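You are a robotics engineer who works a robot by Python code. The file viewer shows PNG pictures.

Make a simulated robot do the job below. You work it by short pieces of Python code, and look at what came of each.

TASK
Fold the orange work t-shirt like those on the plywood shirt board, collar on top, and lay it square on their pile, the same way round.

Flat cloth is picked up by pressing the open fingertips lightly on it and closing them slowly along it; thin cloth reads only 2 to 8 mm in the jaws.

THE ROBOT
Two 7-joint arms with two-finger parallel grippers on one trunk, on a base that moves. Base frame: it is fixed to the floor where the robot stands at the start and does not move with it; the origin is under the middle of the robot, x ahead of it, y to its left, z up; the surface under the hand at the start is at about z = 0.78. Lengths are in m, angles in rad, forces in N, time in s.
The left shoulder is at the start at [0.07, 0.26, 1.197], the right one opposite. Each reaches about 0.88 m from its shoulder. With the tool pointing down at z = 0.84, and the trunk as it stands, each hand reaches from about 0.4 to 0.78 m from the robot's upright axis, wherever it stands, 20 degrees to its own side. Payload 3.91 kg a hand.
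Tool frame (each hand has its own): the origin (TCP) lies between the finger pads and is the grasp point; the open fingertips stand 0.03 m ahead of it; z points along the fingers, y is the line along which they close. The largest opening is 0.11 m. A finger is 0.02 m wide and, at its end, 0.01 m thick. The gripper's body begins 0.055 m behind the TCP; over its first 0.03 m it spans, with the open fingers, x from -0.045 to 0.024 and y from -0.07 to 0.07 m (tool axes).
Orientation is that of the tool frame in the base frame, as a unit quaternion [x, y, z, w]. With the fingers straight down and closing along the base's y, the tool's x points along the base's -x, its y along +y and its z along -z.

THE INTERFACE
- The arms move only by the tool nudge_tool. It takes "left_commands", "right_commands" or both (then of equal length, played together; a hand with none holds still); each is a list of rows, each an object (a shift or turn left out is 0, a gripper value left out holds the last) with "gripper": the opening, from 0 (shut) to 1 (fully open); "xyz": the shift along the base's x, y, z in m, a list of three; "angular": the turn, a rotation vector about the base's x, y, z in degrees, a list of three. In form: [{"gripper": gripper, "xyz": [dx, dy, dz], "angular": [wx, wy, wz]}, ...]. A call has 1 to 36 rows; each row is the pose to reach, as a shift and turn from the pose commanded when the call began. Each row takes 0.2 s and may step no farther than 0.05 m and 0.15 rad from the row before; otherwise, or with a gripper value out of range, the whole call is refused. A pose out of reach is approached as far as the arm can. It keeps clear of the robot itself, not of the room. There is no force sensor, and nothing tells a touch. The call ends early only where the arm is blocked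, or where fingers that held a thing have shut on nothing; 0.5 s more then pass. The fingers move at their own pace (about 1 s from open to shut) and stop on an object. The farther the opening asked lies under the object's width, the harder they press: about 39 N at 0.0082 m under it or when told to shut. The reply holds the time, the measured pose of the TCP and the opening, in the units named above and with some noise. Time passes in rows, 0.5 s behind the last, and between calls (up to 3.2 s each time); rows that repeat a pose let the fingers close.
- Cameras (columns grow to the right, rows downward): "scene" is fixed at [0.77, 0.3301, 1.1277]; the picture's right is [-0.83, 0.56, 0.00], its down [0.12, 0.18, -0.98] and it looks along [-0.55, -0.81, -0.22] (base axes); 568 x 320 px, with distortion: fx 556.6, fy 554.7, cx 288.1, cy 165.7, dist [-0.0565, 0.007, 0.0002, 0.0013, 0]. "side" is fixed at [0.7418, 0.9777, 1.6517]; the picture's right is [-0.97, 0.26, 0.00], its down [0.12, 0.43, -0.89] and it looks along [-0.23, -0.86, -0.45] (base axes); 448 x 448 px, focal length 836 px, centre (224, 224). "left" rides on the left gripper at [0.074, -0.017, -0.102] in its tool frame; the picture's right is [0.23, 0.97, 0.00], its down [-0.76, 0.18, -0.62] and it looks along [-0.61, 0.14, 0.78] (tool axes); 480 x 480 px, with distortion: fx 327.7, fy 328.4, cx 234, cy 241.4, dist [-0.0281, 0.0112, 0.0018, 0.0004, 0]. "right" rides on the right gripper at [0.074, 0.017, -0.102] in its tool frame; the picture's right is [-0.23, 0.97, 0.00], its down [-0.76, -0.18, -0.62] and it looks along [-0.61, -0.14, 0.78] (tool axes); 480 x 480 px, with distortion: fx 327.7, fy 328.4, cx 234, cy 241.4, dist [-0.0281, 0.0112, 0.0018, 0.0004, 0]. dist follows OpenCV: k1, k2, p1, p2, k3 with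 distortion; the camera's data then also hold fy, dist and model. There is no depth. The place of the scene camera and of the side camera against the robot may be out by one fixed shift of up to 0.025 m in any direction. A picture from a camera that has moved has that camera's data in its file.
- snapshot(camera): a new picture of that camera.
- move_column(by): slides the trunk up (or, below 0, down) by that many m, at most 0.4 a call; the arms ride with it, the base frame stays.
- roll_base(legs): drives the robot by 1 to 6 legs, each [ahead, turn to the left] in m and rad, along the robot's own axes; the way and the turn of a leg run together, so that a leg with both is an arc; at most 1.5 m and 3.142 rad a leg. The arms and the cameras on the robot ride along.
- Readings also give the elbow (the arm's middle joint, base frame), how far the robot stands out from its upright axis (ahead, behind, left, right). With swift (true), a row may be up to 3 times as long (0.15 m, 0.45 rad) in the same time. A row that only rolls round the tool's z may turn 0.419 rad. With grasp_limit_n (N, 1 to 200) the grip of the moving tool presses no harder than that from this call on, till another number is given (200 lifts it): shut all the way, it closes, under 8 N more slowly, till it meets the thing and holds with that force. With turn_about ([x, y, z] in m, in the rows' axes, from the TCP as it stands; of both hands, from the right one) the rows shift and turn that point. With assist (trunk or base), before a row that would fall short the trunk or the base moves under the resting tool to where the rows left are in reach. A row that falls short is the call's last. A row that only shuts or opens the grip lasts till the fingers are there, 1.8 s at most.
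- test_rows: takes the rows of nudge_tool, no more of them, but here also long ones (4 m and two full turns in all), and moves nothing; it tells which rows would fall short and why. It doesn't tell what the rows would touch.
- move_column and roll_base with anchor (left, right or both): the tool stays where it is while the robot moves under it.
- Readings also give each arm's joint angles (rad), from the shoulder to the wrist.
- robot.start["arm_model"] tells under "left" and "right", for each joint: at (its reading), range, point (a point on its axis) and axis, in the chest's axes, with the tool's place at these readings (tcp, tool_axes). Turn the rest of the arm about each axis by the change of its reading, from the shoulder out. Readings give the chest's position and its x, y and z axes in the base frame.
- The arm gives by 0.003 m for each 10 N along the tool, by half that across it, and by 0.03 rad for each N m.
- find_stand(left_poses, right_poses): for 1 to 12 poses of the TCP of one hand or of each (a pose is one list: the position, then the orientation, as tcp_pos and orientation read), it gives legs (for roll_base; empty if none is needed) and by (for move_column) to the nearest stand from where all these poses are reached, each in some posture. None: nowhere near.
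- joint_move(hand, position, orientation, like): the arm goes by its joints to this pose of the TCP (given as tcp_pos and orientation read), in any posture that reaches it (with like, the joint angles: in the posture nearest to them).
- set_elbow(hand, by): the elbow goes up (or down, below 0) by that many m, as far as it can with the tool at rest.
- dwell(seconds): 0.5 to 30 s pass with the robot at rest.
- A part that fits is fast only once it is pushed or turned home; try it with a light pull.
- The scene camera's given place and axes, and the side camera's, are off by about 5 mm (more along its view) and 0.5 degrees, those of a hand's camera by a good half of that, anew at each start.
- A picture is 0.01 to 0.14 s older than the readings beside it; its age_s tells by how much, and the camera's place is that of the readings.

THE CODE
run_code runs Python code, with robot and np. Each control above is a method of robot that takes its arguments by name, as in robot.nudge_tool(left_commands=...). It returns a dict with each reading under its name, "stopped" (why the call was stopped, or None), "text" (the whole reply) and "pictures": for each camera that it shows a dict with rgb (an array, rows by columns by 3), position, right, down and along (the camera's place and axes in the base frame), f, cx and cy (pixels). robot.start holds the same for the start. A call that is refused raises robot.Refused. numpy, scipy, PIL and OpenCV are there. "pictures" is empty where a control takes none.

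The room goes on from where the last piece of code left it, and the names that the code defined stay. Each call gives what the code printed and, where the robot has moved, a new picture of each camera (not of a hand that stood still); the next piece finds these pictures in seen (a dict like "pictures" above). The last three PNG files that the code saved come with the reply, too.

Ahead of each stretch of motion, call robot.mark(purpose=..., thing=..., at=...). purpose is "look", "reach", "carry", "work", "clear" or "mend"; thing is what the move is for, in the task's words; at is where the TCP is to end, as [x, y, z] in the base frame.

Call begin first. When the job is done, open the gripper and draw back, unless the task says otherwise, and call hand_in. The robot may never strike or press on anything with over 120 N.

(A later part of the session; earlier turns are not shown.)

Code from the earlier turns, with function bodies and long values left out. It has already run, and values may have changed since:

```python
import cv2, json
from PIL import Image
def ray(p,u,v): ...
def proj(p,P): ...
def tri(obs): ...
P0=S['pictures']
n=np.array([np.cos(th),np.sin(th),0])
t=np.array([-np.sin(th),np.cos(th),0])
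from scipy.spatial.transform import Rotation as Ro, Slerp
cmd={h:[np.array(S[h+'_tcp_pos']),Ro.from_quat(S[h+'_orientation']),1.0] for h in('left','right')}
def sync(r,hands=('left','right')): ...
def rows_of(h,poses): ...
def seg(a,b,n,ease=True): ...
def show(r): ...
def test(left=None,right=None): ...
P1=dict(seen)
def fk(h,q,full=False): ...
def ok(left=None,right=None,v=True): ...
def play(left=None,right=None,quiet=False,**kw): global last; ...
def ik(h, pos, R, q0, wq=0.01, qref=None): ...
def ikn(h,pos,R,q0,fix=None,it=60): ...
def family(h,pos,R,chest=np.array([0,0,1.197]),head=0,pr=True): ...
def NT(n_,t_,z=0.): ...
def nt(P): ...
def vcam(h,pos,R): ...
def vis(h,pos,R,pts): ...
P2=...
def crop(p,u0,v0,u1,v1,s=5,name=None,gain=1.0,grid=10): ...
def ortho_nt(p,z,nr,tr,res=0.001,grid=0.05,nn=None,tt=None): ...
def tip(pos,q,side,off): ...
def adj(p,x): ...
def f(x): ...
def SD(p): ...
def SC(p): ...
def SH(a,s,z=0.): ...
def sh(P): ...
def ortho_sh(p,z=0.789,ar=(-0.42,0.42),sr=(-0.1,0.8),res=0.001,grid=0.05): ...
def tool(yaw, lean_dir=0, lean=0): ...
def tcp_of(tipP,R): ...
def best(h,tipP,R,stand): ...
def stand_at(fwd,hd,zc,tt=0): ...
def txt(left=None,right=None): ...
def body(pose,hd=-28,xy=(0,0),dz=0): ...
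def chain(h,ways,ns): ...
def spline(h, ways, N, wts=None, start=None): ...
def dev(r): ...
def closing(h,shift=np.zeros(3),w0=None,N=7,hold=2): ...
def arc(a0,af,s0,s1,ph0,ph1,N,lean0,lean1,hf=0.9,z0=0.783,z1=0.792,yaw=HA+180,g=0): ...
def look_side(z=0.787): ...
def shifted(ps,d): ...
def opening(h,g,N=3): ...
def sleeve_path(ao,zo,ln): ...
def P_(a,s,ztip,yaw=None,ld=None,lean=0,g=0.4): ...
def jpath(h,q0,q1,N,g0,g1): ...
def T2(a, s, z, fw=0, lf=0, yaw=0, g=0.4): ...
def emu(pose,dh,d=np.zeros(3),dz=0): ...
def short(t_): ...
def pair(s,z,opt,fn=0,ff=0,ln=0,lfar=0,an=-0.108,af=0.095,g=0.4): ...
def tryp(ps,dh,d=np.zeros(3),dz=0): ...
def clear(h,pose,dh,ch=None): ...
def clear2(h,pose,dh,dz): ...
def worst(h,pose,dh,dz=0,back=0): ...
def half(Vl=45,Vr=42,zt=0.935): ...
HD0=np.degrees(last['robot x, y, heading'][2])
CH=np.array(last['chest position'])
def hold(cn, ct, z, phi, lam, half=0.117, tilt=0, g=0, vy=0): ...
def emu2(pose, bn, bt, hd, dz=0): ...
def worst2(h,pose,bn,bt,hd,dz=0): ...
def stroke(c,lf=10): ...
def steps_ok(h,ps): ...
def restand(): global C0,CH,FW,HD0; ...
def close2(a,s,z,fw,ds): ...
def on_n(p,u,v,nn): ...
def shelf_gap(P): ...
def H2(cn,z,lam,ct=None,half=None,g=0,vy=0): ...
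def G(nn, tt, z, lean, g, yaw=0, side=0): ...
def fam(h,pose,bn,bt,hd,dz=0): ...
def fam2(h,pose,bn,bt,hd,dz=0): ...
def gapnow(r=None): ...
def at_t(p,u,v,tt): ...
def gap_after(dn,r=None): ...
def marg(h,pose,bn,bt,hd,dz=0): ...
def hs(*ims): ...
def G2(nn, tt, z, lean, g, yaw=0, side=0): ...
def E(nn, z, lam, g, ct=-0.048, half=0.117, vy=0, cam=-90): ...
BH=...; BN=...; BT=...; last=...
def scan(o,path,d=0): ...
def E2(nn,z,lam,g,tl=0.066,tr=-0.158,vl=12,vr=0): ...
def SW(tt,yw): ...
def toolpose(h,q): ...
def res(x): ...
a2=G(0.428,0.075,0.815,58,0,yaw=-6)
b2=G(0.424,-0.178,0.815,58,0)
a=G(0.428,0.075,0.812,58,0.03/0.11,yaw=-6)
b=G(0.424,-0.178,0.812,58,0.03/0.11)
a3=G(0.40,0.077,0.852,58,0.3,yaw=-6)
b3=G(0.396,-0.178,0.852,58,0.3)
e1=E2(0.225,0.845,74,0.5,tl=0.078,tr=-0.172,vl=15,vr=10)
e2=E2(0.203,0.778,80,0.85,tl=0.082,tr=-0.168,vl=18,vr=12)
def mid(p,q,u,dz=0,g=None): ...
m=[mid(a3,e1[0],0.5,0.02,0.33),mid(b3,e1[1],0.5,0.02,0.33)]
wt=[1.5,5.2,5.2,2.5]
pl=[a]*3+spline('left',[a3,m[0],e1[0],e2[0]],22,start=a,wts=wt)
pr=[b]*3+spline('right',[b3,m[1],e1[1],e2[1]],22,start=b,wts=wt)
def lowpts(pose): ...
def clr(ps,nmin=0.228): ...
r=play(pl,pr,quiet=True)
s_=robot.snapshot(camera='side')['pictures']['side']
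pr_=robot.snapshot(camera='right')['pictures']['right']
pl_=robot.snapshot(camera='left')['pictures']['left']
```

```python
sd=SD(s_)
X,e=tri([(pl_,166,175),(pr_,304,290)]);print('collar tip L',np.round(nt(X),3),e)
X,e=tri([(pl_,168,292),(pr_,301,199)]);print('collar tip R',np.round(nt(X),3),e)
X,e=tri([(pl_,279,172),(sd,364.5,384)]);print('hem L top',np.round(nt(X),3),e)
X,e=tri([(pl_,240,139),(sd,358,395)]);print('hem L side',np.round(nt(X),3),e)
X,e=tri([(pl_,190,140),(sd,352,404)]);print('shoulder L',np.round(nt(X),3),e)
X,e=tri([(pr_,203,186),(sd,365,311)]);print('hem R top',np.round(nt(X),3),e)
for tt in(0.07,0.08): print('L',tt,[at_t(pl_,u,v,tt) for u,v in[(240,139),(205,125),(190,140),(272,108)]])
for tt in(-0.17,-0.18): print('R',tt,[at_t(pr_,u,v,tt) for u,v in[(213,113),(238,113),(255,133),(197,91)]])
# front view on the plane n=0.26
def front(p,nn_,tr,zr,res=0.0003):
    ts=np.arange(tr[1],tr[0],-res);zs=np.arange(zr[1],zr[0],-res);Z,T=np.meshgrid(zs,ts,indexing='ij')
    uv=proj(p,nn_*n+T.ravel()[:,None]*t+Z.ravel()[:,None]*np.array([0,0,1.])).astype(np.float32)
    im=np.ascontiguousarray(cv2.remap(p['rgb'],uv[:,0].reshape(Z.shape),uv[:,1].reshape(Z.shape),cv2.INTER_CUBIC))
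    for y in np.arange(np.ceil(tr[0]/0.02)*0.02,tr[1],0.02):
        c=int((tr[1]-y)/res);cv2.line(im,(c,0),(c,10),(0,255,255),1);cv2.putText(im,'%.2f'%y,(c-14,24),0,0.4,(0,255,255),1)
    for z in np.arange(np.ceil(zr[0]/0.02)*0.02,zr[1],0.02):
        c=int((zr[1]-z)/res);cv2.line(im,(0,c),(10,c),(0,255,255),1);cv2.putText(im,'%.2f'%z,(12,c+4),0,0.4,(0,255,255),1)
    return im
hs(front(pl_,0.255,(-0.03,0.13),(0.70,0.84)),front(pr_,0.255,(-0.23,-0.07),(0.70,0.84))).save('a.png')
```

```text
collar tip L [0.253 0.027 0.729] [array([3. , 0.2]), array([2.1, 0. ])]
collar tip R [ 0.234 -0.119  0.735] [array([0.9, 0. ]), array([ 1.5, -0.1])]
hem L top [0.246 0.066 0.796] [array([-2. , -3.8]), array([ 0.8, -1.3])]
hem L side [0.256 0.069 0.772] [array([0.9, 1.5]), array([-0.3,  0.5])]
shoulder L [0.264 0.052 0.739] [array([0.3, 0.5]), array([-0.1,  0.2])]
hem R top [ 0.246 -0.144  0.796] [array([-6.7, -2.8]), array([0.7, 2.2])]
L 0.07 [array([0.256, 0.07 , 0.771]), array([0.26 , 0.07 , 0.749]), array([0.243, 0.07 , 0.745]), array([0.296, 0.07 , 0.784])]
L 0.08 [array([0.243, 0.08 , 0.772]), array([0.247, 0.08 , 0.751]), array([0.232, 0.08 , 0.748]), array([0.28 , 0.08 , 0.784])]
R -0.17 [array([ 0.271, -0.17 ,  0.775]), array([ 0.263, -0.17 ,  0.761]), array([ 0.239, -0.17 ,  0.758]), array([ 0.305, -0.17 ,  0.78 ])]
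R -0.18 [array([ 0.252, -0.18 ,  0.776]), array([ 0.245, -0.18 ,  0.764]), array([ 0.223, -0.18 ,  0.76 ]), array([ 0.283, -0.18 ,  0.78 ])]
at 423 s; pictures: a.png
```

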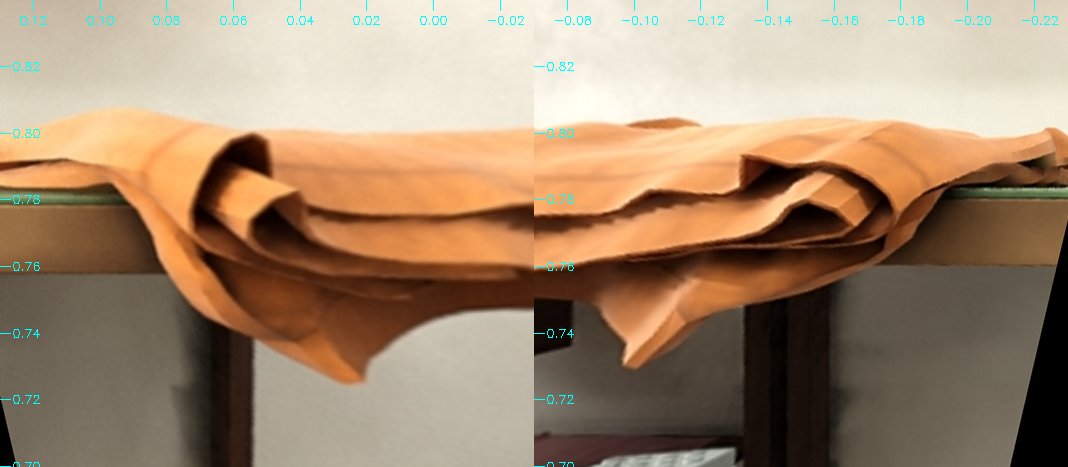

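```python
def EL(nlow,zlow,w,lam=80,tl=0.056,tr=-0.158,vl=18,vr=12):
    # pose pair given by the tip of the lower pad
    o=[]
    for p,R,g in E2(nlow,zlow,lam,w/0.11,tl,tr,vl,vr):
        y=R.as_matrix()[:,1];y=y if y[2]>0 else -y
        o.append((p+y*w/2,R,g))
    return o
K=[EL(0.245,0.717,0.10,tl=0.066,tr=-0.163),EL(0.291,0.72,0.10,tl=0.054,tr=-0.157),EL(0.290,0.738,0.095),EL(0.274,0.75,0.085),EL(0.273,0.766,0.065),EL(0.273,0.783,0.045)]
wt=[1.5,1.5,0.9,1.0,0.9,0.9]
pl=spline('left',[k[0] for k in K],15,wts=wt);pr=spline('right',[k[1] for k in K],15,wts=wt)
print(steps_ok('left',pl),steps_ok('right',pr),txt(pl,pr))
def lowtip(p):
    M=p[1].as_matrix();y=M[:,1] if M[2,1]>0 else -M[:,1];return np.round(nt(p[0]+0.03*M[:,2]-y*p[2]*0.055),3)
print([lowtip(p)[[0,2]].tolist() for p in pl])
if steps_ok('left',pl) and steps_ok('right',pr) and ok(pl,pr):
    r=play(pl,pr,quiet=True);dev(r);print(r['stopped'],r['left_joint angles'],r['right_joint angles'])
    s_=robot.snapshot(camera='side')['pictures']['side'];crop(s_,280,260,420,430,5,'a.png',gain=1.2)
    pr_=robot.snapshot(camera='right')['pictures']['right'];pl_=robot.snapshot(camera='left')['pictures']['left']
    Image.fromarray(cv2.resize(np.rot90(pl_['rgb'][40:330,90:380],1),None,fx=3,fy=3,interpolation=cv2.INTER_CUBIC)).save('b.png');Image.fromarray(cv2.resize(np.rot90(pr_['rgb'][40:330,90:380],-1),None,fx=3,fy=3,interpolation=cv2.INTER_CUBIC)).save('c.png')
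```

```text
True True every row is in reach
[[0.205, 0.728], [0.217, 0.723], [0.231, 0.719], [0.245, 0.717], [0.264, 0.717], [0.284, 0.718], [0.291, 0.721], [0.291, 0.733], [0.287, 0.742], [0.276, 0.748], [0.273, 0.755], [0.273, 0.763], [0.273, 0.771], [0.273, 0.777], [0.273, 0.783]]
every row is in reach
!!! DEVIATION left 0.0251 None
left dev mm [0. 0. 0.] rot [0. 0. 0.] w 0.0502 tip [-0.3159  0.1813  0.7788]
right dev mm [ 4.3 -1.6 -4.7] rot [ 0.1  0.7 -0.2] w 0.0454 tip [-0.298   0.3921  0.8001]
None [1.223, 0.382, -2.035, 1.637, 0.698, -0.93, -0.304] [0.323, 0.218, -0.401, 1.784, 0.054, -0.641, -1.274]
at 428 s; pictures: scene, right, left, side, a.png, b.png, c.png
```

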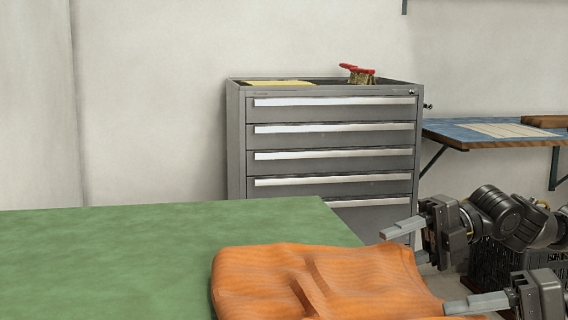

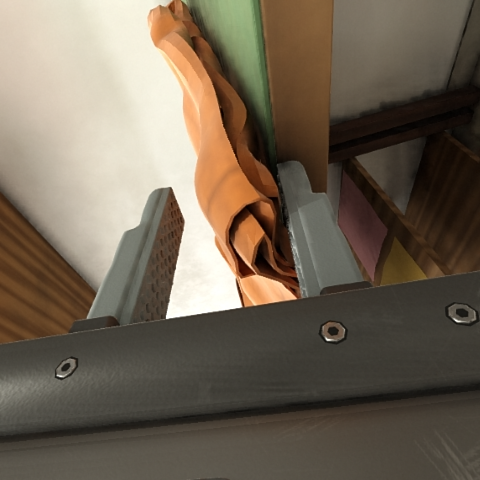

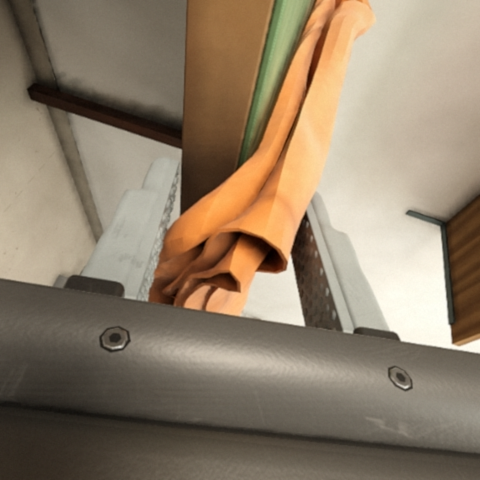

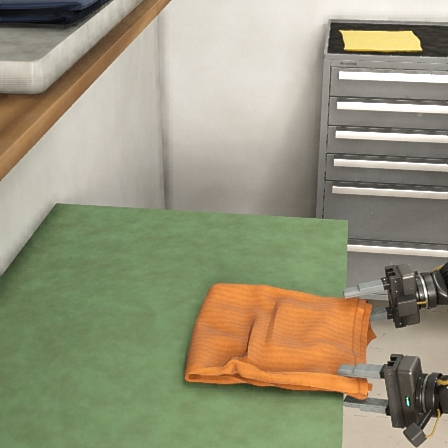

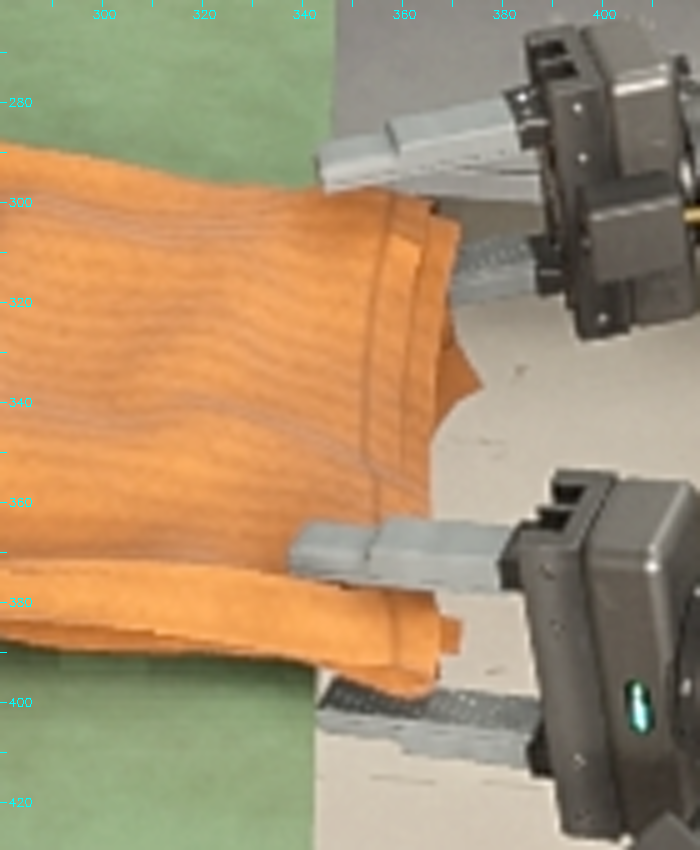

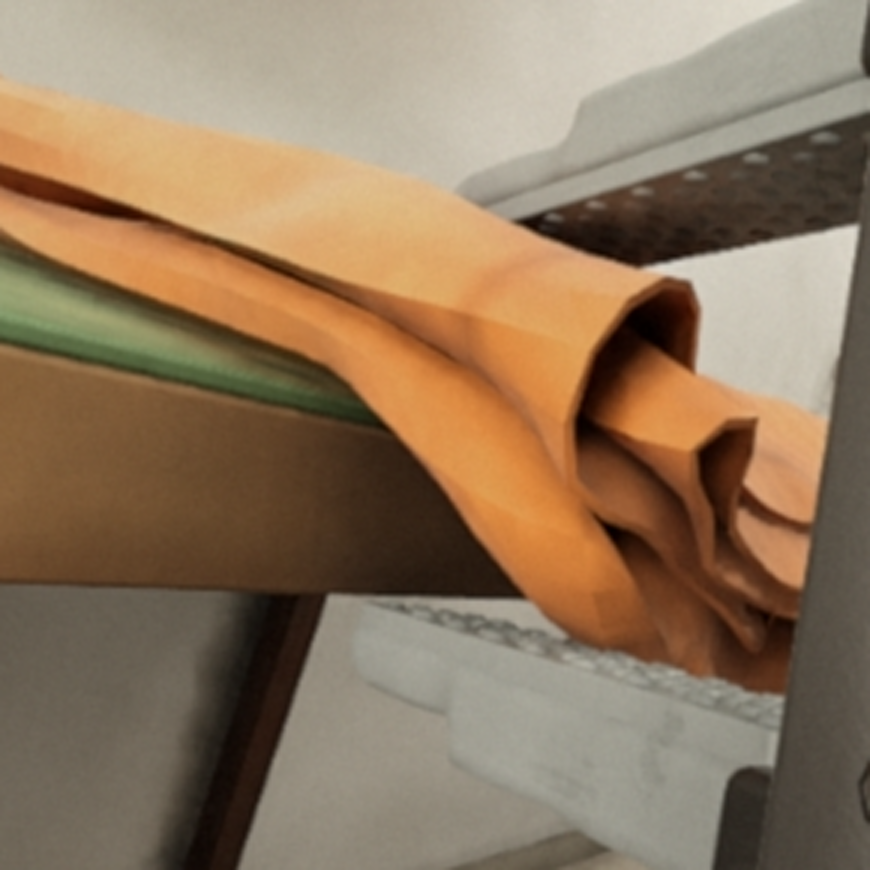

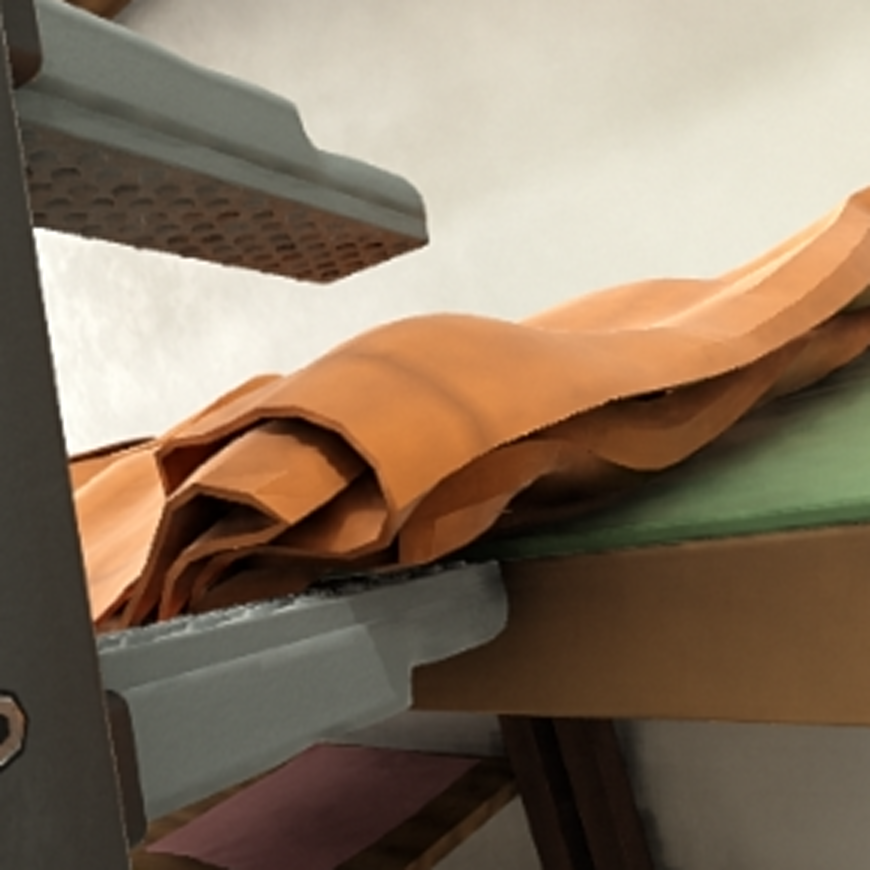

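```python
print(r['text'])
for h,ps in(('left',pl),('right',pr)):
    m_=(np.array(r[h+'_tcp_pos']),Ro.from_quat(r[h+'_orientation']),r[h+'_width']/0.11)
    print(h,'planned low tip',lowtip(ps[-1]),'measured',lowtip(m_),'rot dev',np.round(nt(np.degrees((m_[1]*ps[-1][1].inv()).as_rotvec())),1),'dpos',np.round(nt(m_[0]-ps[-1][0]),4))
# table edge from the two hand cameras
for p_,pts in[(pl_,[(183,60),(181,180),(262,40),(240,150)]),(pr_,[(333,30),(329,150),(262,30),(272,140)])]:
    o_=[]
    for u,v in pts:
        o,d=ray(p_,u,v);o_.append([np.round(nt(o+d*(nn_-o@n)/(d@n)),3) for nn_ in(0.272,0.282)])
    print(o_)
```

```text
time: 427.8
left_tcp_pos: [0.2568, -0.0421, 0.7855]
left_orientation: [0.713, 0.32, 0.251, 0.571]
left_width: 0.0502
left_joint angles: [1.223, 0.382, -2.035, 1.637, 0.698, -0.93, -0.304]
left_elbow: [0.149, 0.354, 0.952]
right_tcp_pos: [0.1665, -0.2502, 0.8057]
right_orientation: [-0.486, 0.597, -0.495, 0.403]
right_width: 0.0454
right_joint angles: [0.323, 0.218, -0.401, 1.784, 0.054, -0.641, -1.274]
right_elbow: [-0.316, -0.209, 0.745]
left joints allow a turn about the tool's z of: [3.142, -4.538]
right joints allow a turn about the tool's z of: [1.571, -2.967]
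trunk travel left (down, up): [-0.599, 0.341]
robot x, y, heading: [-0.3777, 0.1798, -0.424]
stands out: [0.71, 0.28, 0.45, 0.4]
chest position: [-0.3687, 0.1767, 1.0884]
chest axes: [[0.9101, -0.4144, -0.0073], [0.4144, 0.9101, 0.0004], [0.0065, -0.0034, 1.0]]
left planned low tip [0.273 0.056 0.783] measured [0.275 0.056 0.754] rot dev [ 0.5  2.8 -0.5] dpos [ 0.0037 -0.0001 -0.0249]
right planned low tip [ 0.273 -0.158  0.783] measured [ 0.277 -0.158  0.778] rot dev [-0.1  0.7 -0.2] dpos [ 0.0045  0.0003 -0.0047]
[[array([0.272, 0.112, 0.755]), array([0.282, 0.106, 0.751])], [array([0.272, 0.059, 0.756]), array([0.282, 0.048, 0.752])], [array([0.272, 0.124, 0.777]), array([0.282, 0.12 , 0.776])], [array([0.272, 0.085, 0.778]), array([0.282, 0.077, 0.777])]]
[[array([ 0.272, -0.215,  0.76 ]), array([ 0.282, -0.212,  0.755])], [array([ 0.272, -0.171,  0.759]), array([ 0.282, -0.163,  0.755])], [array([ 0.272, -0.221,  0.782]), array([ 0.282, -0.218,  0.779])], [array([ 0.272, -0.183,  0.782]), array([ 0.282, -0.177,  0.78 ])]]
at 428 s; pictures: none, as the robot has not moved
```

```python
cmd['left']=[np.array(pl[-1][0]),pl[-1][1],pl[-1][2]]   # the robot still holds the planned aim
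L=lambda *a,**k: EL(*a,**k)[0]
Rr_=lambda *a,**k: EL(*a,**k)[1]
pl=[L(0.273,0.765,0.048),L(0.272,0.749,0.05),L(0.270,0.748,0.05),L(0.263,0.749,0.05),L(0.262,0.756,0.05),L(0.262,0.77,0.047),L(0.262,0.785,0.043),L(0.263,0.796,0.04),L(0.268,0.797,0.04),L(0.274,0.797,0.04),L(0.276,0.797,0.04)]
pr=[Rr_(0.271,0.783,0.045)]*2+[Rr_(0.27,0.783,0.045)]*3+[Rr_(0.27,0.786,0.045),Rr_(0.27,0.791,0.043),Rr_(0.271,0.796,0.04),Rr_(0.274,0.797,0.04),Rr_(0.278,0.797,0.04),Rr_(0.279,0.797,0.04)]
robot.mark(purpose='mend',thing='orange work t-shirt',at=[float(x) for x in pl[-1][0]])
r=play(pl,pr,quiet=True);dev(r);print(r['stopped'],r['left_joint angles'],r['right_joint angles'],r['chest axes'],r['chest position'])
s_=robot.snapshot(camera='side')['pictures']['side'];crop(s_,280,260,420,430,5,'a.png',gain=1.2)
pr_=robot.snapshot(camera='right')['pictures']['right'];pl_=robot.snapshot(camera='left')['pictures']['left']
Image.fromarray(cv2.resize(np.rot90(pl_['rgb'][40:330,90:380],1),None,fx=3,fy=3,interpolation=cv2.INTER_CUBIC)).save('b.png');Image.fromarray(cv2.resize(np.rot90(pr_['rgb'][40:330,90:380],-1),None,fx=3,fy=3,interpolation=cv2.INTER_CUBIC)).save('c.png')
```

```text
left dev mm [ 0.4  0.2 -0.2] rot [ 0.2 -0.  -0.2] w 0.0397 tip [-0.3164  0.1806  0.8164]
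right dev mm [0.8 0.7 0.4] rot [-0.3 -0.1 -0.1] w 0.0402 tip [-0.2965  0.3912  0.8172]
None [1.269, 0.389, -2.035, 1.679, 0.73, -0.962, -0.339] [0.349, 0.216, -0.398, 1.784, 0.042, -0.66, -1.265] [[0.9101, -0.4144, -0.0001], [0.4144, 0.9101, 0.0], [0.0001, 0.0, 1.0]] [-0.3749, 0.18, 1.0885]
at 431 s; pictures: scene, right, left, side, a.png, b.png, c.png
```

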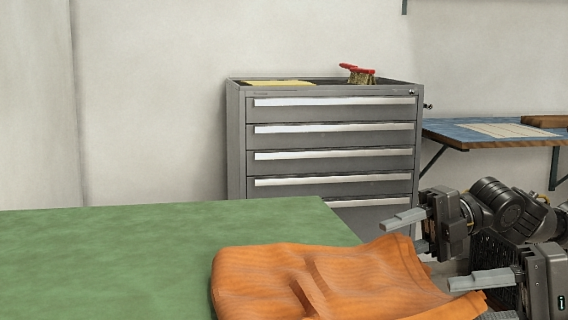

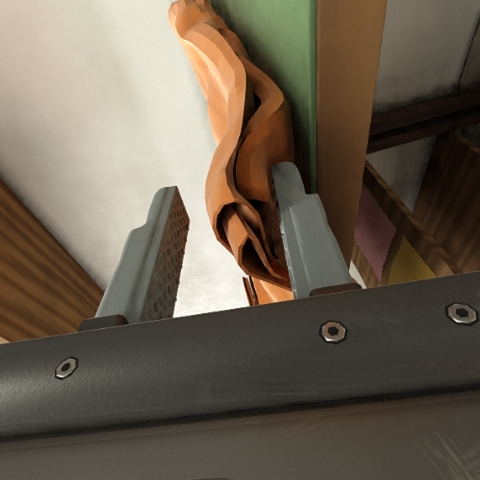

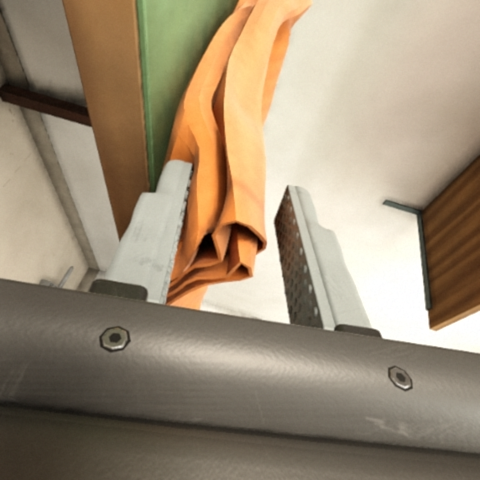

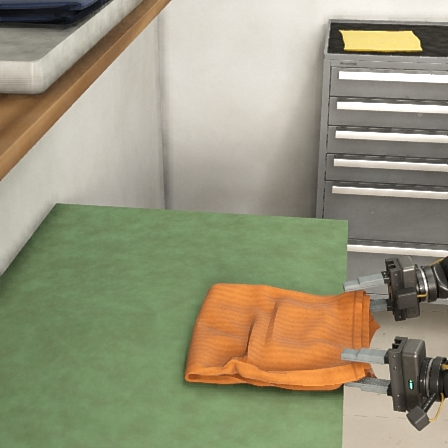

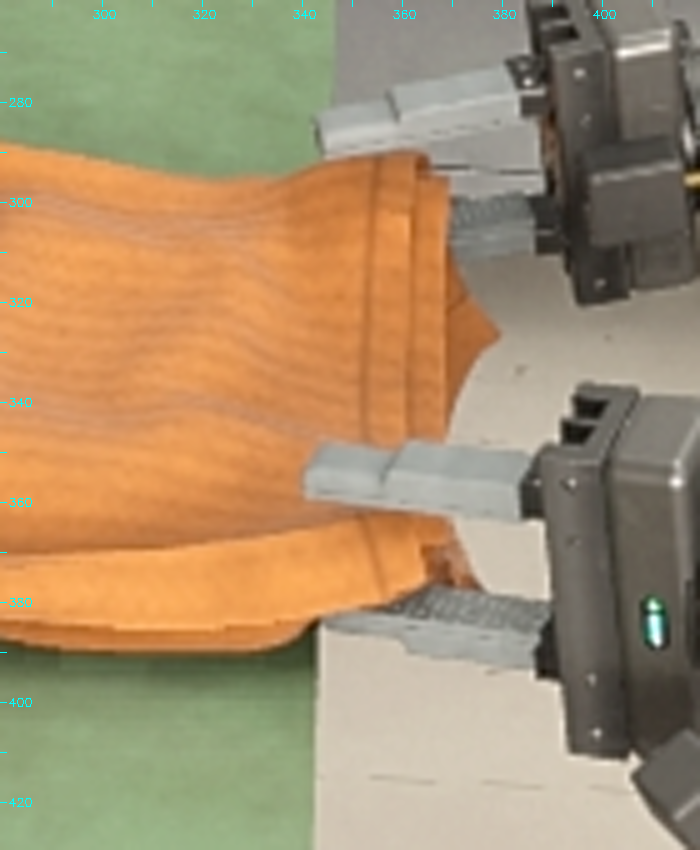

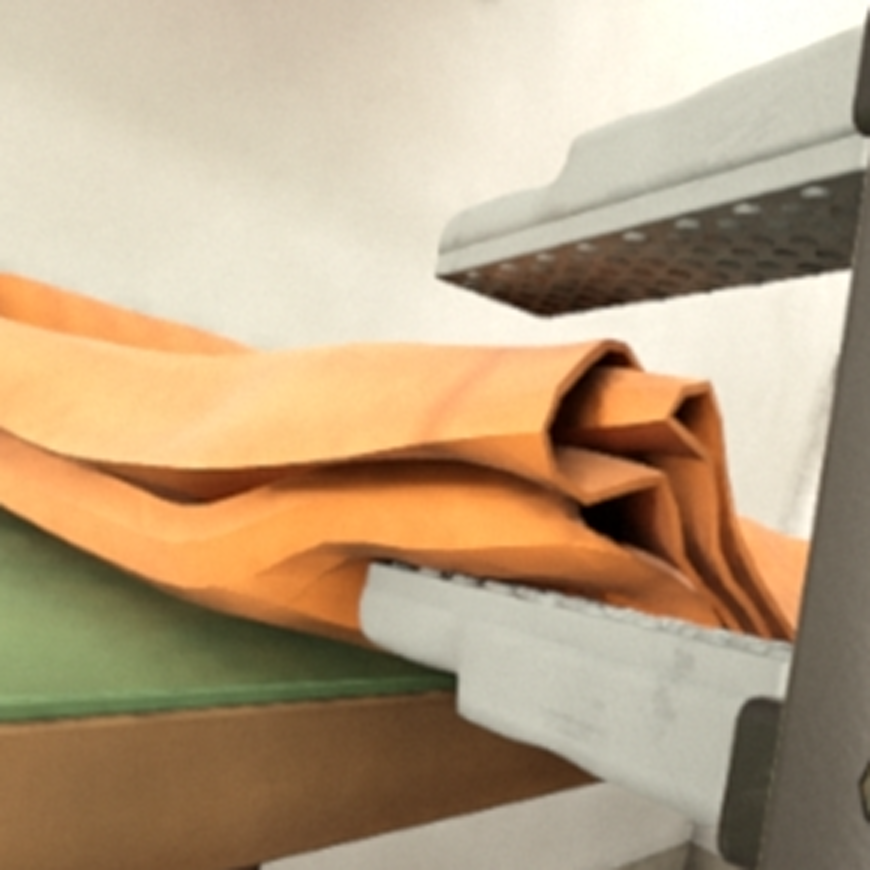

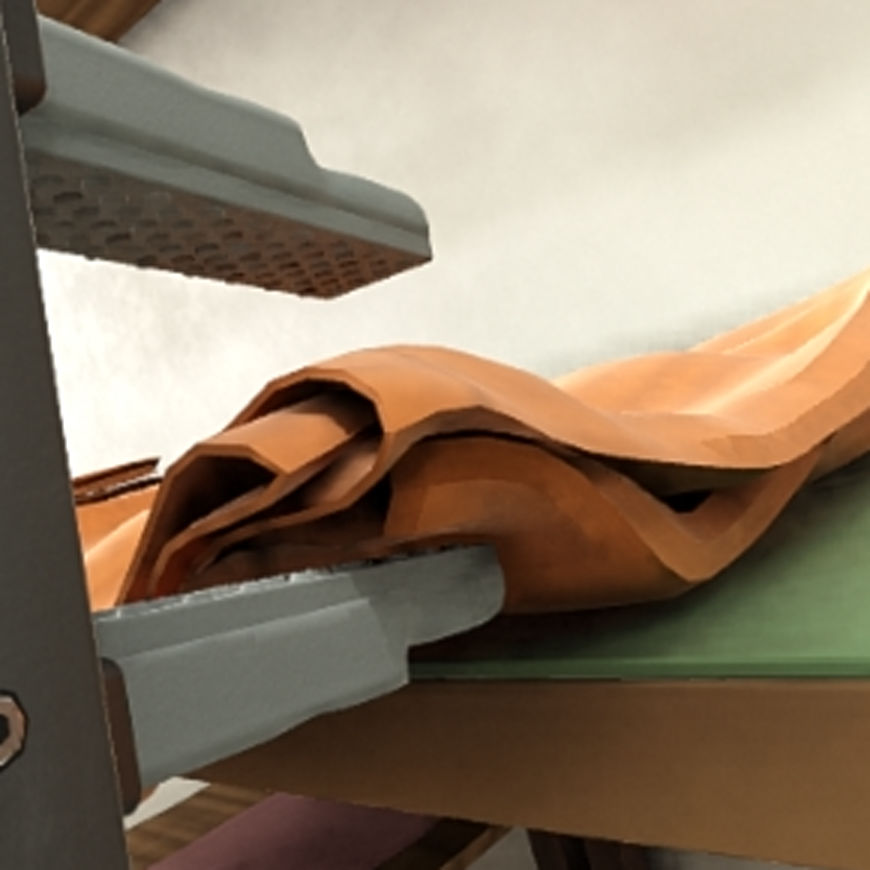

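```python
def shut(f,nl):
    o=[f(nl-0.002,0.798,0.032),f(nl,0.799,0.022),f(nl,0.80,0.014)]
    p=f(nl,0.801,0.008);return o+[(p[0],p[1],0.0)]*3
pl=shut(L,0.278);pr=shut(Rr_,0.286)
robot.mark(purpose='reach',thing='orange work t-shirt',at=[float(x) for x in pl[-1][0]])
r=play(pl,pr,quiet=True);dev(r);print(r['stopped'])
pr_=robot.snapshot(camera='right')['pictures']['right'];pl_=robot.snapshot(camera='left')['pictures']['left']
Image.fromarray(cv2.resize(np.rot90(pl_['rgb'][40:330,90:380],1),None,fx=3,fy=3,interpolation=cv2.INTER_CUBIC)).save('b.png');Image.fromarray(cv2.resize(np.rot90(pr_['rgb'][40:330,90:380],-1),None,fx=3,fy=3,interpolation=cv2.INTER_CUBIC)).save('c.png')
```

```text
left dev mm [-0.1  0.1 -0.1] rot [-0.1 -0.1 -0.2] w 0.0073 tip [-0.3175  0.1802  0.8049]
right dev mm [1.1 0.9 0.2] rot [-0.1 -0.1 -0.1] w 0.0073 tip [-0.292   0.3912  0.8051]
None
at 432 s; pictures: scene, right, left, side, b.png, c.png
```

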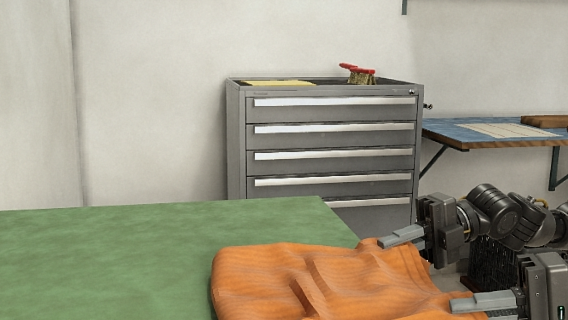

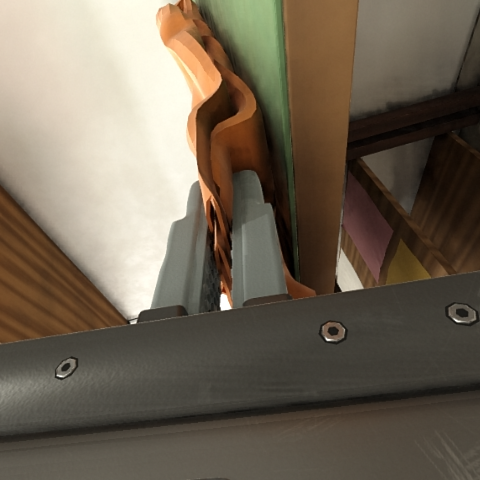

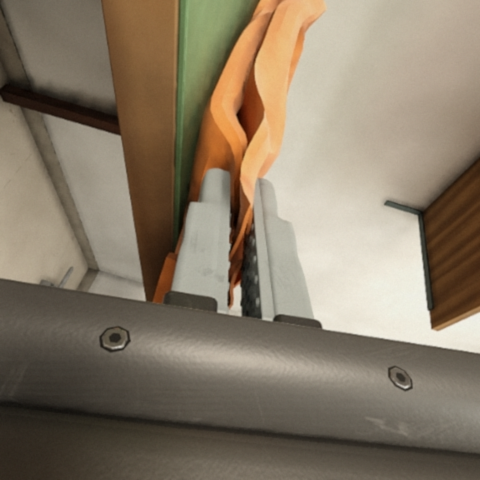

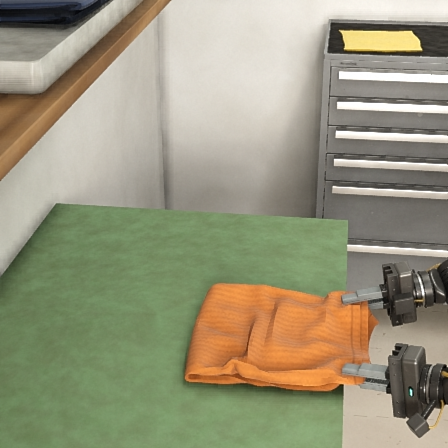

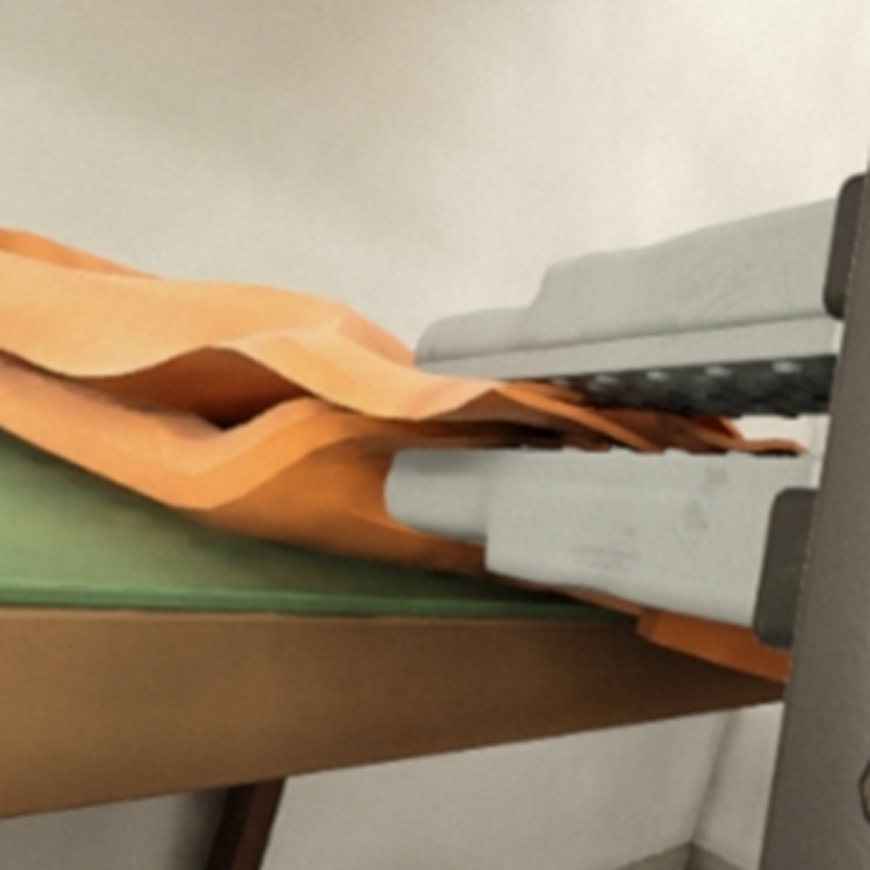

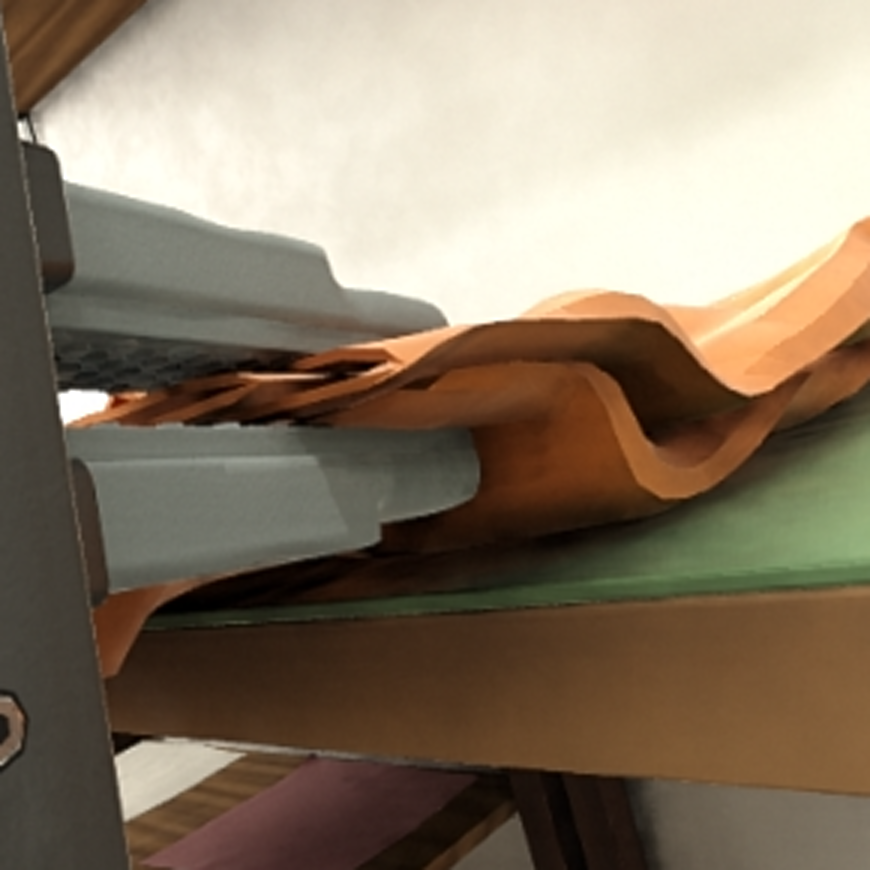

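```python
RG={h:cmd[h][1] for h in('left','right')}
TIP={h:nt(cmd[h][0]+0.03*cmd[h][1].as_matrix()[:,2]) for h in RG};print(TIP)
DN=(TIP['right'][0]-TIP['left'][0])/2;HW=(TIP['left'][1]-TIP['right'][1])/2
def C2(nn,tt,z,lean,half=None,g=0,dn=0):
    # both grips, turned about the shoulder line to this lean
    half=HW if half is None else half;o=[]
    for h,sg in(('left',1),('right',-1)):
        R=Ro.from_rotvec(t*np.radians(80-lean))*RG[h];o.append((tcp_of(NT(nn-sg*dn,tt+sg*half,z),R),R,g))
    return o
print(np.round(nt(C2(0,0,0,0)[0][1].as_matrix()[:,2]),2),np.round(nt(C2(0,0,0,0)[0][1].as_matrix()[:,0]),2))
def wristgap(h,pose,bn,bt,hd,dz): return worst2(h,pose,bn,bt,hd,dz)
for bn in(-0.02,-0.05):
  for dz in(0,0.1):
    print('base',bn,'dz',dz)
    for nn_,z_,ln in[(0.42,1.15,35),(0.43,1.10,25),(0.52,1.06,15),(0.61,0.98,6),(0.67,0.885,0),(0.69,0.87,0),(0.69,0.87,-10)]:
        c=C2(nn_,0.685,z_,ln);print('  ',nn_,z_,ln,fam2('left',c[0],bn,0.685,0,dz),wristgap('left',c[0],bn,0.685,0,dz),'|',fam2('right',c[1],bn,0.685,0,dz),wristgap('right',c[1],bn,0.685,0,dz))
ims=[ortho_nt(p_,0.0,(-0.9,0.6),(-0.2,2.2),0.004,grid=0.2) for p_ in(P2,P1['left'],P0['left'])]
hs(*ims).save('a.png')
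```

```text
{'left': array([0.2786606 , 0.05578536, 0.80493923]), 'right': array([ 0.28667941, -0.15785559,  0.80493923])}
[-0.01 -0.3  -0.95] [ 0.05  0.95 -0.3 ]
base -0.02 dz 0
   0.42 1.15 35 0.26 [ 2.6  0.6 -1.7  2.3 -1.1  0.3  1.8] 206 | 0.28 [ 2.6  0.5 -1.7  2.2 -1.2  0.3  1.8] 210
   0.43 1.1 25 0.31 [ 2.5  0.6 -1.7  2.2 -1.1  0.3  1.7] 173 | 0.32 [ 2.6  0.4 -1.9  2.2 -1.   0.4  1.8] 175
   0.52 1.06 15 0.47 [ 2.4  0.4 -2.1  1.8 -0.8  0.5  1.5] 77 | 0.47 [ 2.5  0.3 -2.1  1.8 -0.9  0.5  1.5] 75
   0.61 0.98 6 0.47 [ 2.1  0.3 -2.1  1.4 -0.9  0.7  1.2] 38 | 0.41 [ 2.1  0.2 -2.1  1.3 -1.1  0.6  1.2] 31
   0.67 0.885 0 0.27 [ 1.8  0.  -2.1  0.7 -1.2  0.8  0.7] 128 | 0.27 [ 1.9 -0.  -2.3  0.8 -1.1  0.9  0.9] 125
   0.69 0.87 0 0.07 [ 1.9  0.  -2.5  0.8 -0.6  1.   1.2] 147 | 0.07 [ 1.8 -0.1 -2.5  0.7 -0.8  1.   1. ] 149
   0.69 0.87 -10 none -999 | none -999
base -0.02 dz 0.1
   0.42 1.15 35 0.06 [ 2.9  0.2 -2.5  2.5 -0.3 -0.1  1.8] 194 | 0.07 [ 2.8  0.3 -2.3  2.4 -0.6 -0.   1.9] 190
   0.43 1.1 25 0.14 [ 2.6  0.4 -2.3  2.4 -0.6  0.   1.8] 162 | 0.16 [ 2.7  0.3 -2.3  2.4 -0.6  0.1  1.9] 154
   0.52 1.06 15 0.48 [ 2.1  0.5 -1.9  1.9 -1.   0.2  1.4] 69 | 0.47 [ 2.3  0.4 -2.1  1.9 -0.9  0.3  1.5] 70
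   0.61 0.98 6 0.47 [ 2.   0.3 -2.1  1.4 -0.9  0.5  1.2] 31 | 0.47 [ 2.   0.2 -2.1  1.4 -1.   0.4  1.2] 26
   0.67 0.885 0 0.43 [ 1.7  0.1 -2.1  0.7 -1.   0.7  0.8] 102 | 0.29 [ 1.6 -0.  -2.1  0.6 -1.2  0.6  0.7] 99
   0.69 0.87 0 0.27 [ 1.6 -0.1 -2.3  0.4 -1.   0.9  0.7] 125 | 0.07 [ 1.7 -0.1 -2.5  0.6 -0.7  0.9  1. ] 127
   0.69 0.87 -10 none -999 | none -999
base -0.05 dz 0
   0.42 1.15 35 0.34 [ 2.6  0.5 -1.7  2.2 -1.1  0.3  1.7] 206 | 0.26 [ 2.6  0.5 -1.7  2.1 -1.2  0.3  1.7] 210
   0.43 1.1 25 0.40 [ 2.5  0.5 -1.9  2.1 -1.   0.4  1.6] 173 | 0.41 [ 2.6  0.4 -1.9  2.1 -1.   0.4  1.7] 175
   0.52 1.06 15 0.47 [ 2.4  0.4 -2.1  1.7 -0.9  0.5  1.4] 77 | 0.47 [ 2.4  0.3 -2.1  1.7 -0.9  0.5  1.4] 75
   0.61 0.98 6 0.45 [ 2.1  0.2 -2.1  1.2 -1.   0.7  1. ] 36 | 0.33 [ 2.1  0.1 -2.1  1.1 -1.1  0.7  1. ] 37
   0.67 0.885 0 0.07 [ 1.8 -0.  -2.5  0.6 -0.7  1.1  1. ] 150 | none -999
   0.69 0.87 0 none -999 | none -999
   0.69 0.87 -10 none -999 | none -999
base -0.05 dz 0.1
   0.42 1.15 35 0.14 [ 2.7  0.4 -2.3  2.4 -0.6 -0.   1.8] 206 | 0.16 [ 2.8  0.3 -2.3  2.4 -0.6  0.   1.9] 206
   0.43 1.1 25 0.24 [ 2.2  0.5 -1.7  2.3 -1.1  0.   1.7] 173 | 0.26 [ 2.3  0.4 -1.9  2.3 -1.   0.1  1.8] 175
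   0.52 1.06 15 0.47 [ 2.2  0.4 -2.1  1.8 -0.8  0.3  1.4] 69 | 0.47 [ 2.2  0.3 -2.1  1.8 -0.9  0.3  1.5] 69
   0.61 0.98 6 0.47 [ 1.9  0.3 -2.1  1.2 -0.9  0.5  1.1] 31 | 0.46 [ 1.9  0.2 -2.1  1.2 -1.   0.5  1.1] 26
   0.67 0.885 0 0.07 [ 1.7 -0.  -2.5  0.6 -0.6  1.   1.1] 131 | none -999
   0.69 0.87 0 none -999 | none -999
   0.69 0.87 -10 none -999 | none -999
at 432 s; pictures: a.png
```

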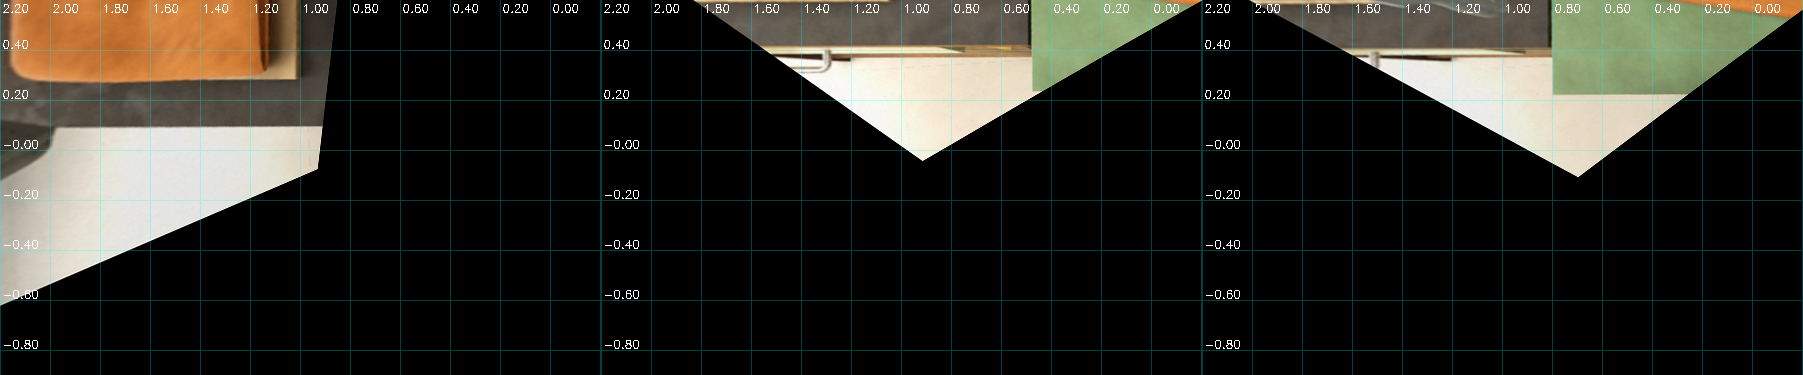

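```python
TCc=(TIP['left'][1]+TIP['right'][1])/2
KL=[C2(0.29,TCc,0.87,76),C2(0.315,TCc,0.97,68,HW+0.003),C2(0.34,TCc,1.07,58,HW+0.005),C2(0.335,TCc,1.15,48,HW+0.005)]
KR=[C2(0.22,-0.02,1.165,40,HW+0.005),C2(0.055,0.008,1.165,32,HW+0.005)]
for k in KL+KR:
    o=[]
    for i,h in enumerate(('left','right')):
        f=family(h,k[i][0],k[i][1],CH,HD0,pr=False);b=[x for x in f if abs(x[0][2]+1.9)<0.05]
        o.append(np.round(b[0][0],2) if b else None)
    print(o)
```

```text
[array([ 1.39,  0.44, -1.9 ,  1.77,  0.29, -1.02, -0.04]), array([ 1.38,  0.68, -1.9 ,  1.86,  0.34, -0.94, -0.1 ])]
[array([ 1.8 ,  0.39, -1.9 ,  1.75, -0.52, -0.81,  0.8 ]), array([ 1.8 ,  0.64, -1.9 ,  1.83, -0.47, -0.78,  0.67])]
[array([ 2.05,  0.31, -1.9 ,  1.51, -0.75, -0.33,  1.  ]), array([ 2.06,  0.52, -1.9 ,  1.59, -0.78, -0.33,  0.89])]
[array([ 2.21,  0.21, -1.9 ,  1.23, -0.9 ,  0.09,  1.  ]), array([ 2.22,  0.4 , -1.9 ,  1.3 , -0.97,  0.07,  0.87])]
[array([ 2.41,  0.37, -1.9 ,  1.62, -1.  ,  0.21,  1.26]), array([ 2.42,  0.43, -1.9 ,  1.63, -1.09,  0.2 ,  1.18])]
[array([ 2.7 ,  0.52, -1.9 ,  2.1 , -0.96,  0.4 ,  1.64]), array([ 2.71,  0.46, -1.9 ,  2.07, -1.03,  0.42,  1.64])]
at 432 s; pictures: none, as the robot has not moved
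```

```python
robot.mark(purpose='carry',thing='orange work t-shirt',at=[float(x) for x in C2(0.67,0.685,0.885,5)[0][0]])
r=robot.set_elbow(hand='right',by=0.2);last=r;print(r['stopped'],r['right_joint angles'],r['right_elbow']);dev(r)
sync(r,('right',))
pl=spline('left',[k[0] for k in KL],16);pr=spline('right',[k[1] for k in KL],16)
print(steps_ok('left',pl),steps_ok('right',pr),short(txt(pl,pr)))
if r['right_joint angles'][2]<-1.3 and steps_ok('left',pl) and steps_ok('right',pr) and ok(pl,pr):
    r=play(pl,pr,quiet=True);dev(r);print(r['stopped'],r['left_joint angles'],r['right_joint angles'])
    s_=robot.snapshot(camera='side')['pictures']['side'];crop(s_,200,100,420,400,3,'a.png',gain=1.2)
```

```text
None [1.119, 0.62, -1.834, 1.71, 0.693, -0.801, -0.447] [-0.2371, -0.383, 0.94]
left dev mm [0.1 0.2 0.1] rot [-0.1 -0.1 -0.2] w 0.0073 tip [-0.3173  0.18    0.8051]
right dev mm [0.9 0.5 0.2] rot [-0.2 -0.2 -0.1] w 0.0073 tip [-0.292   0.3916  0.8052]
True True OK
every row is in reach
left dev mm [-0.3  0.8  0.3] rot [-0.1 -0.   0.1] w 0.0073 tip [-0.2621  0.1701  1.1503]
right dev mm [-0.4  0.5  0.1] rot [ 0.1 -0.   0. ] w 0.0073 tip [-0.2446  0.3933  1.1501]
None [1.95, 0.22, -1.297, 1.117, -1.288, -0.257, 0.698] [2.018, 0.41, -1.443, 1.213, -1.262, -0.154, 0.674]
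at 438 s; pictures: scene, right, left, side, a.png
```

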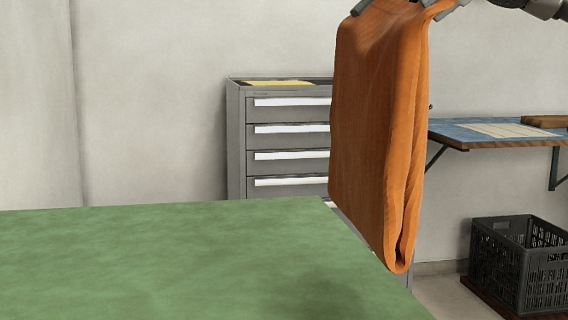

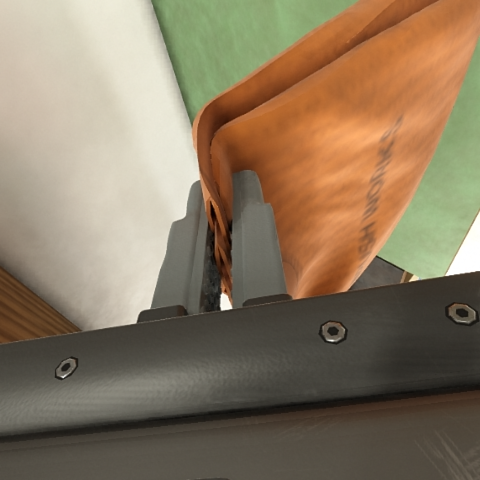

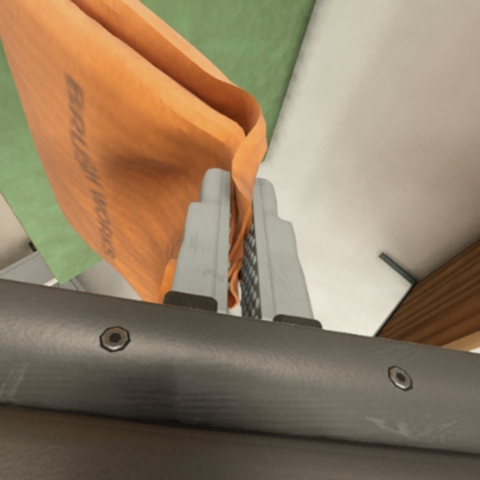

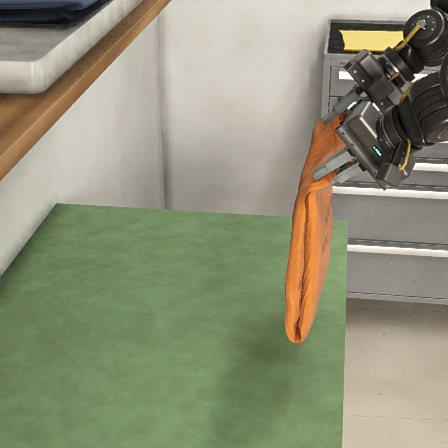

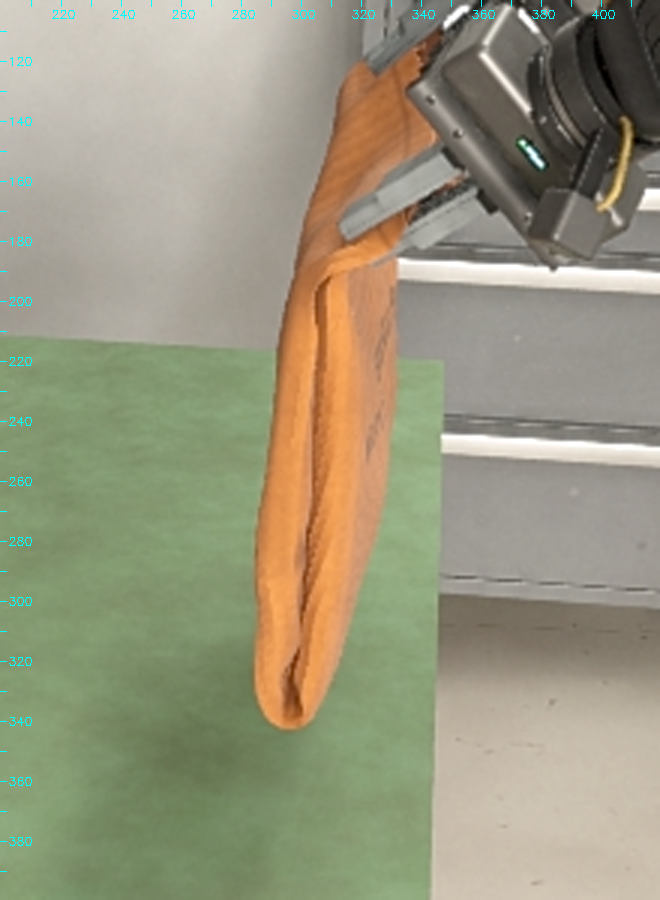

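```python
c_=robot.snapshot(camera='scene')['pictures']['scene'];sc=SC(c_);sd=SD(s_)
X,e=tri([(sd,296,342),(sc,399,274)]);print('U bottom left',np.round(nt(X),3),e)
X,e=tri([(sd,299,310),(sc,405,215)]);print('left seam',np.round(nt(X),3),e)
for h in('left','right'): print(h,np.round(nt(cmd[h][0]+0.03*cmd[h][1].as_matrix()[:,2]),3))
def at_n(p,u,v,nn_):
    o,d=ray(p,u,v);k=(nn_-o@n)/(d@n);return np.round(nt(o+k*d),3)
print('far edge',[at_n(sc,328.5,190,x) for x in(0.36,0.37)],[at_n(sc,333,202,x) for x in(0.35,0.36)],[at_n(sc,331,100,x) for x in(0.355,0.365)])
crop(c_,300,0,470,290,3,'a.png',gain=1.3)
pr_=robot.snapshot(camera='right')['pictures']['right'];pl_=robot.snapshot(camera='left')['pictures']['left']
hs(front(pl_,0.335,(-0.22,0.12),(0.84,1.2),0.0006),front(pr_,0.335,(-0.22,0.12),(0.84,1.2),0.0006)).save('b.png')
```

```text
U bottom left [0.359 0.083 0.877] [array([0.1, 0.3]), array([-0.2, -0.4])]
left seam [0.357 0.088 0.942] [array([-0.4, -0.9]), array([0.9, 1.3])]
left [0.335 0.061 1.15 ]
right [ 0.335 -0.163  1.15 ]
far edge [array([ 0.36 , -0.209,  0.89 ]), array([ 0.37 , -0.171,  0.901])] [array([ 0.35 , -0.218,  0.868]), array([ 0.36 , -0.181,  0.879])] [array([ 0.355, -0.221,  1.029]), array([ 0.365, -0.184,  1.033])]
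at 439 s; pictures: a.png, b.png
```

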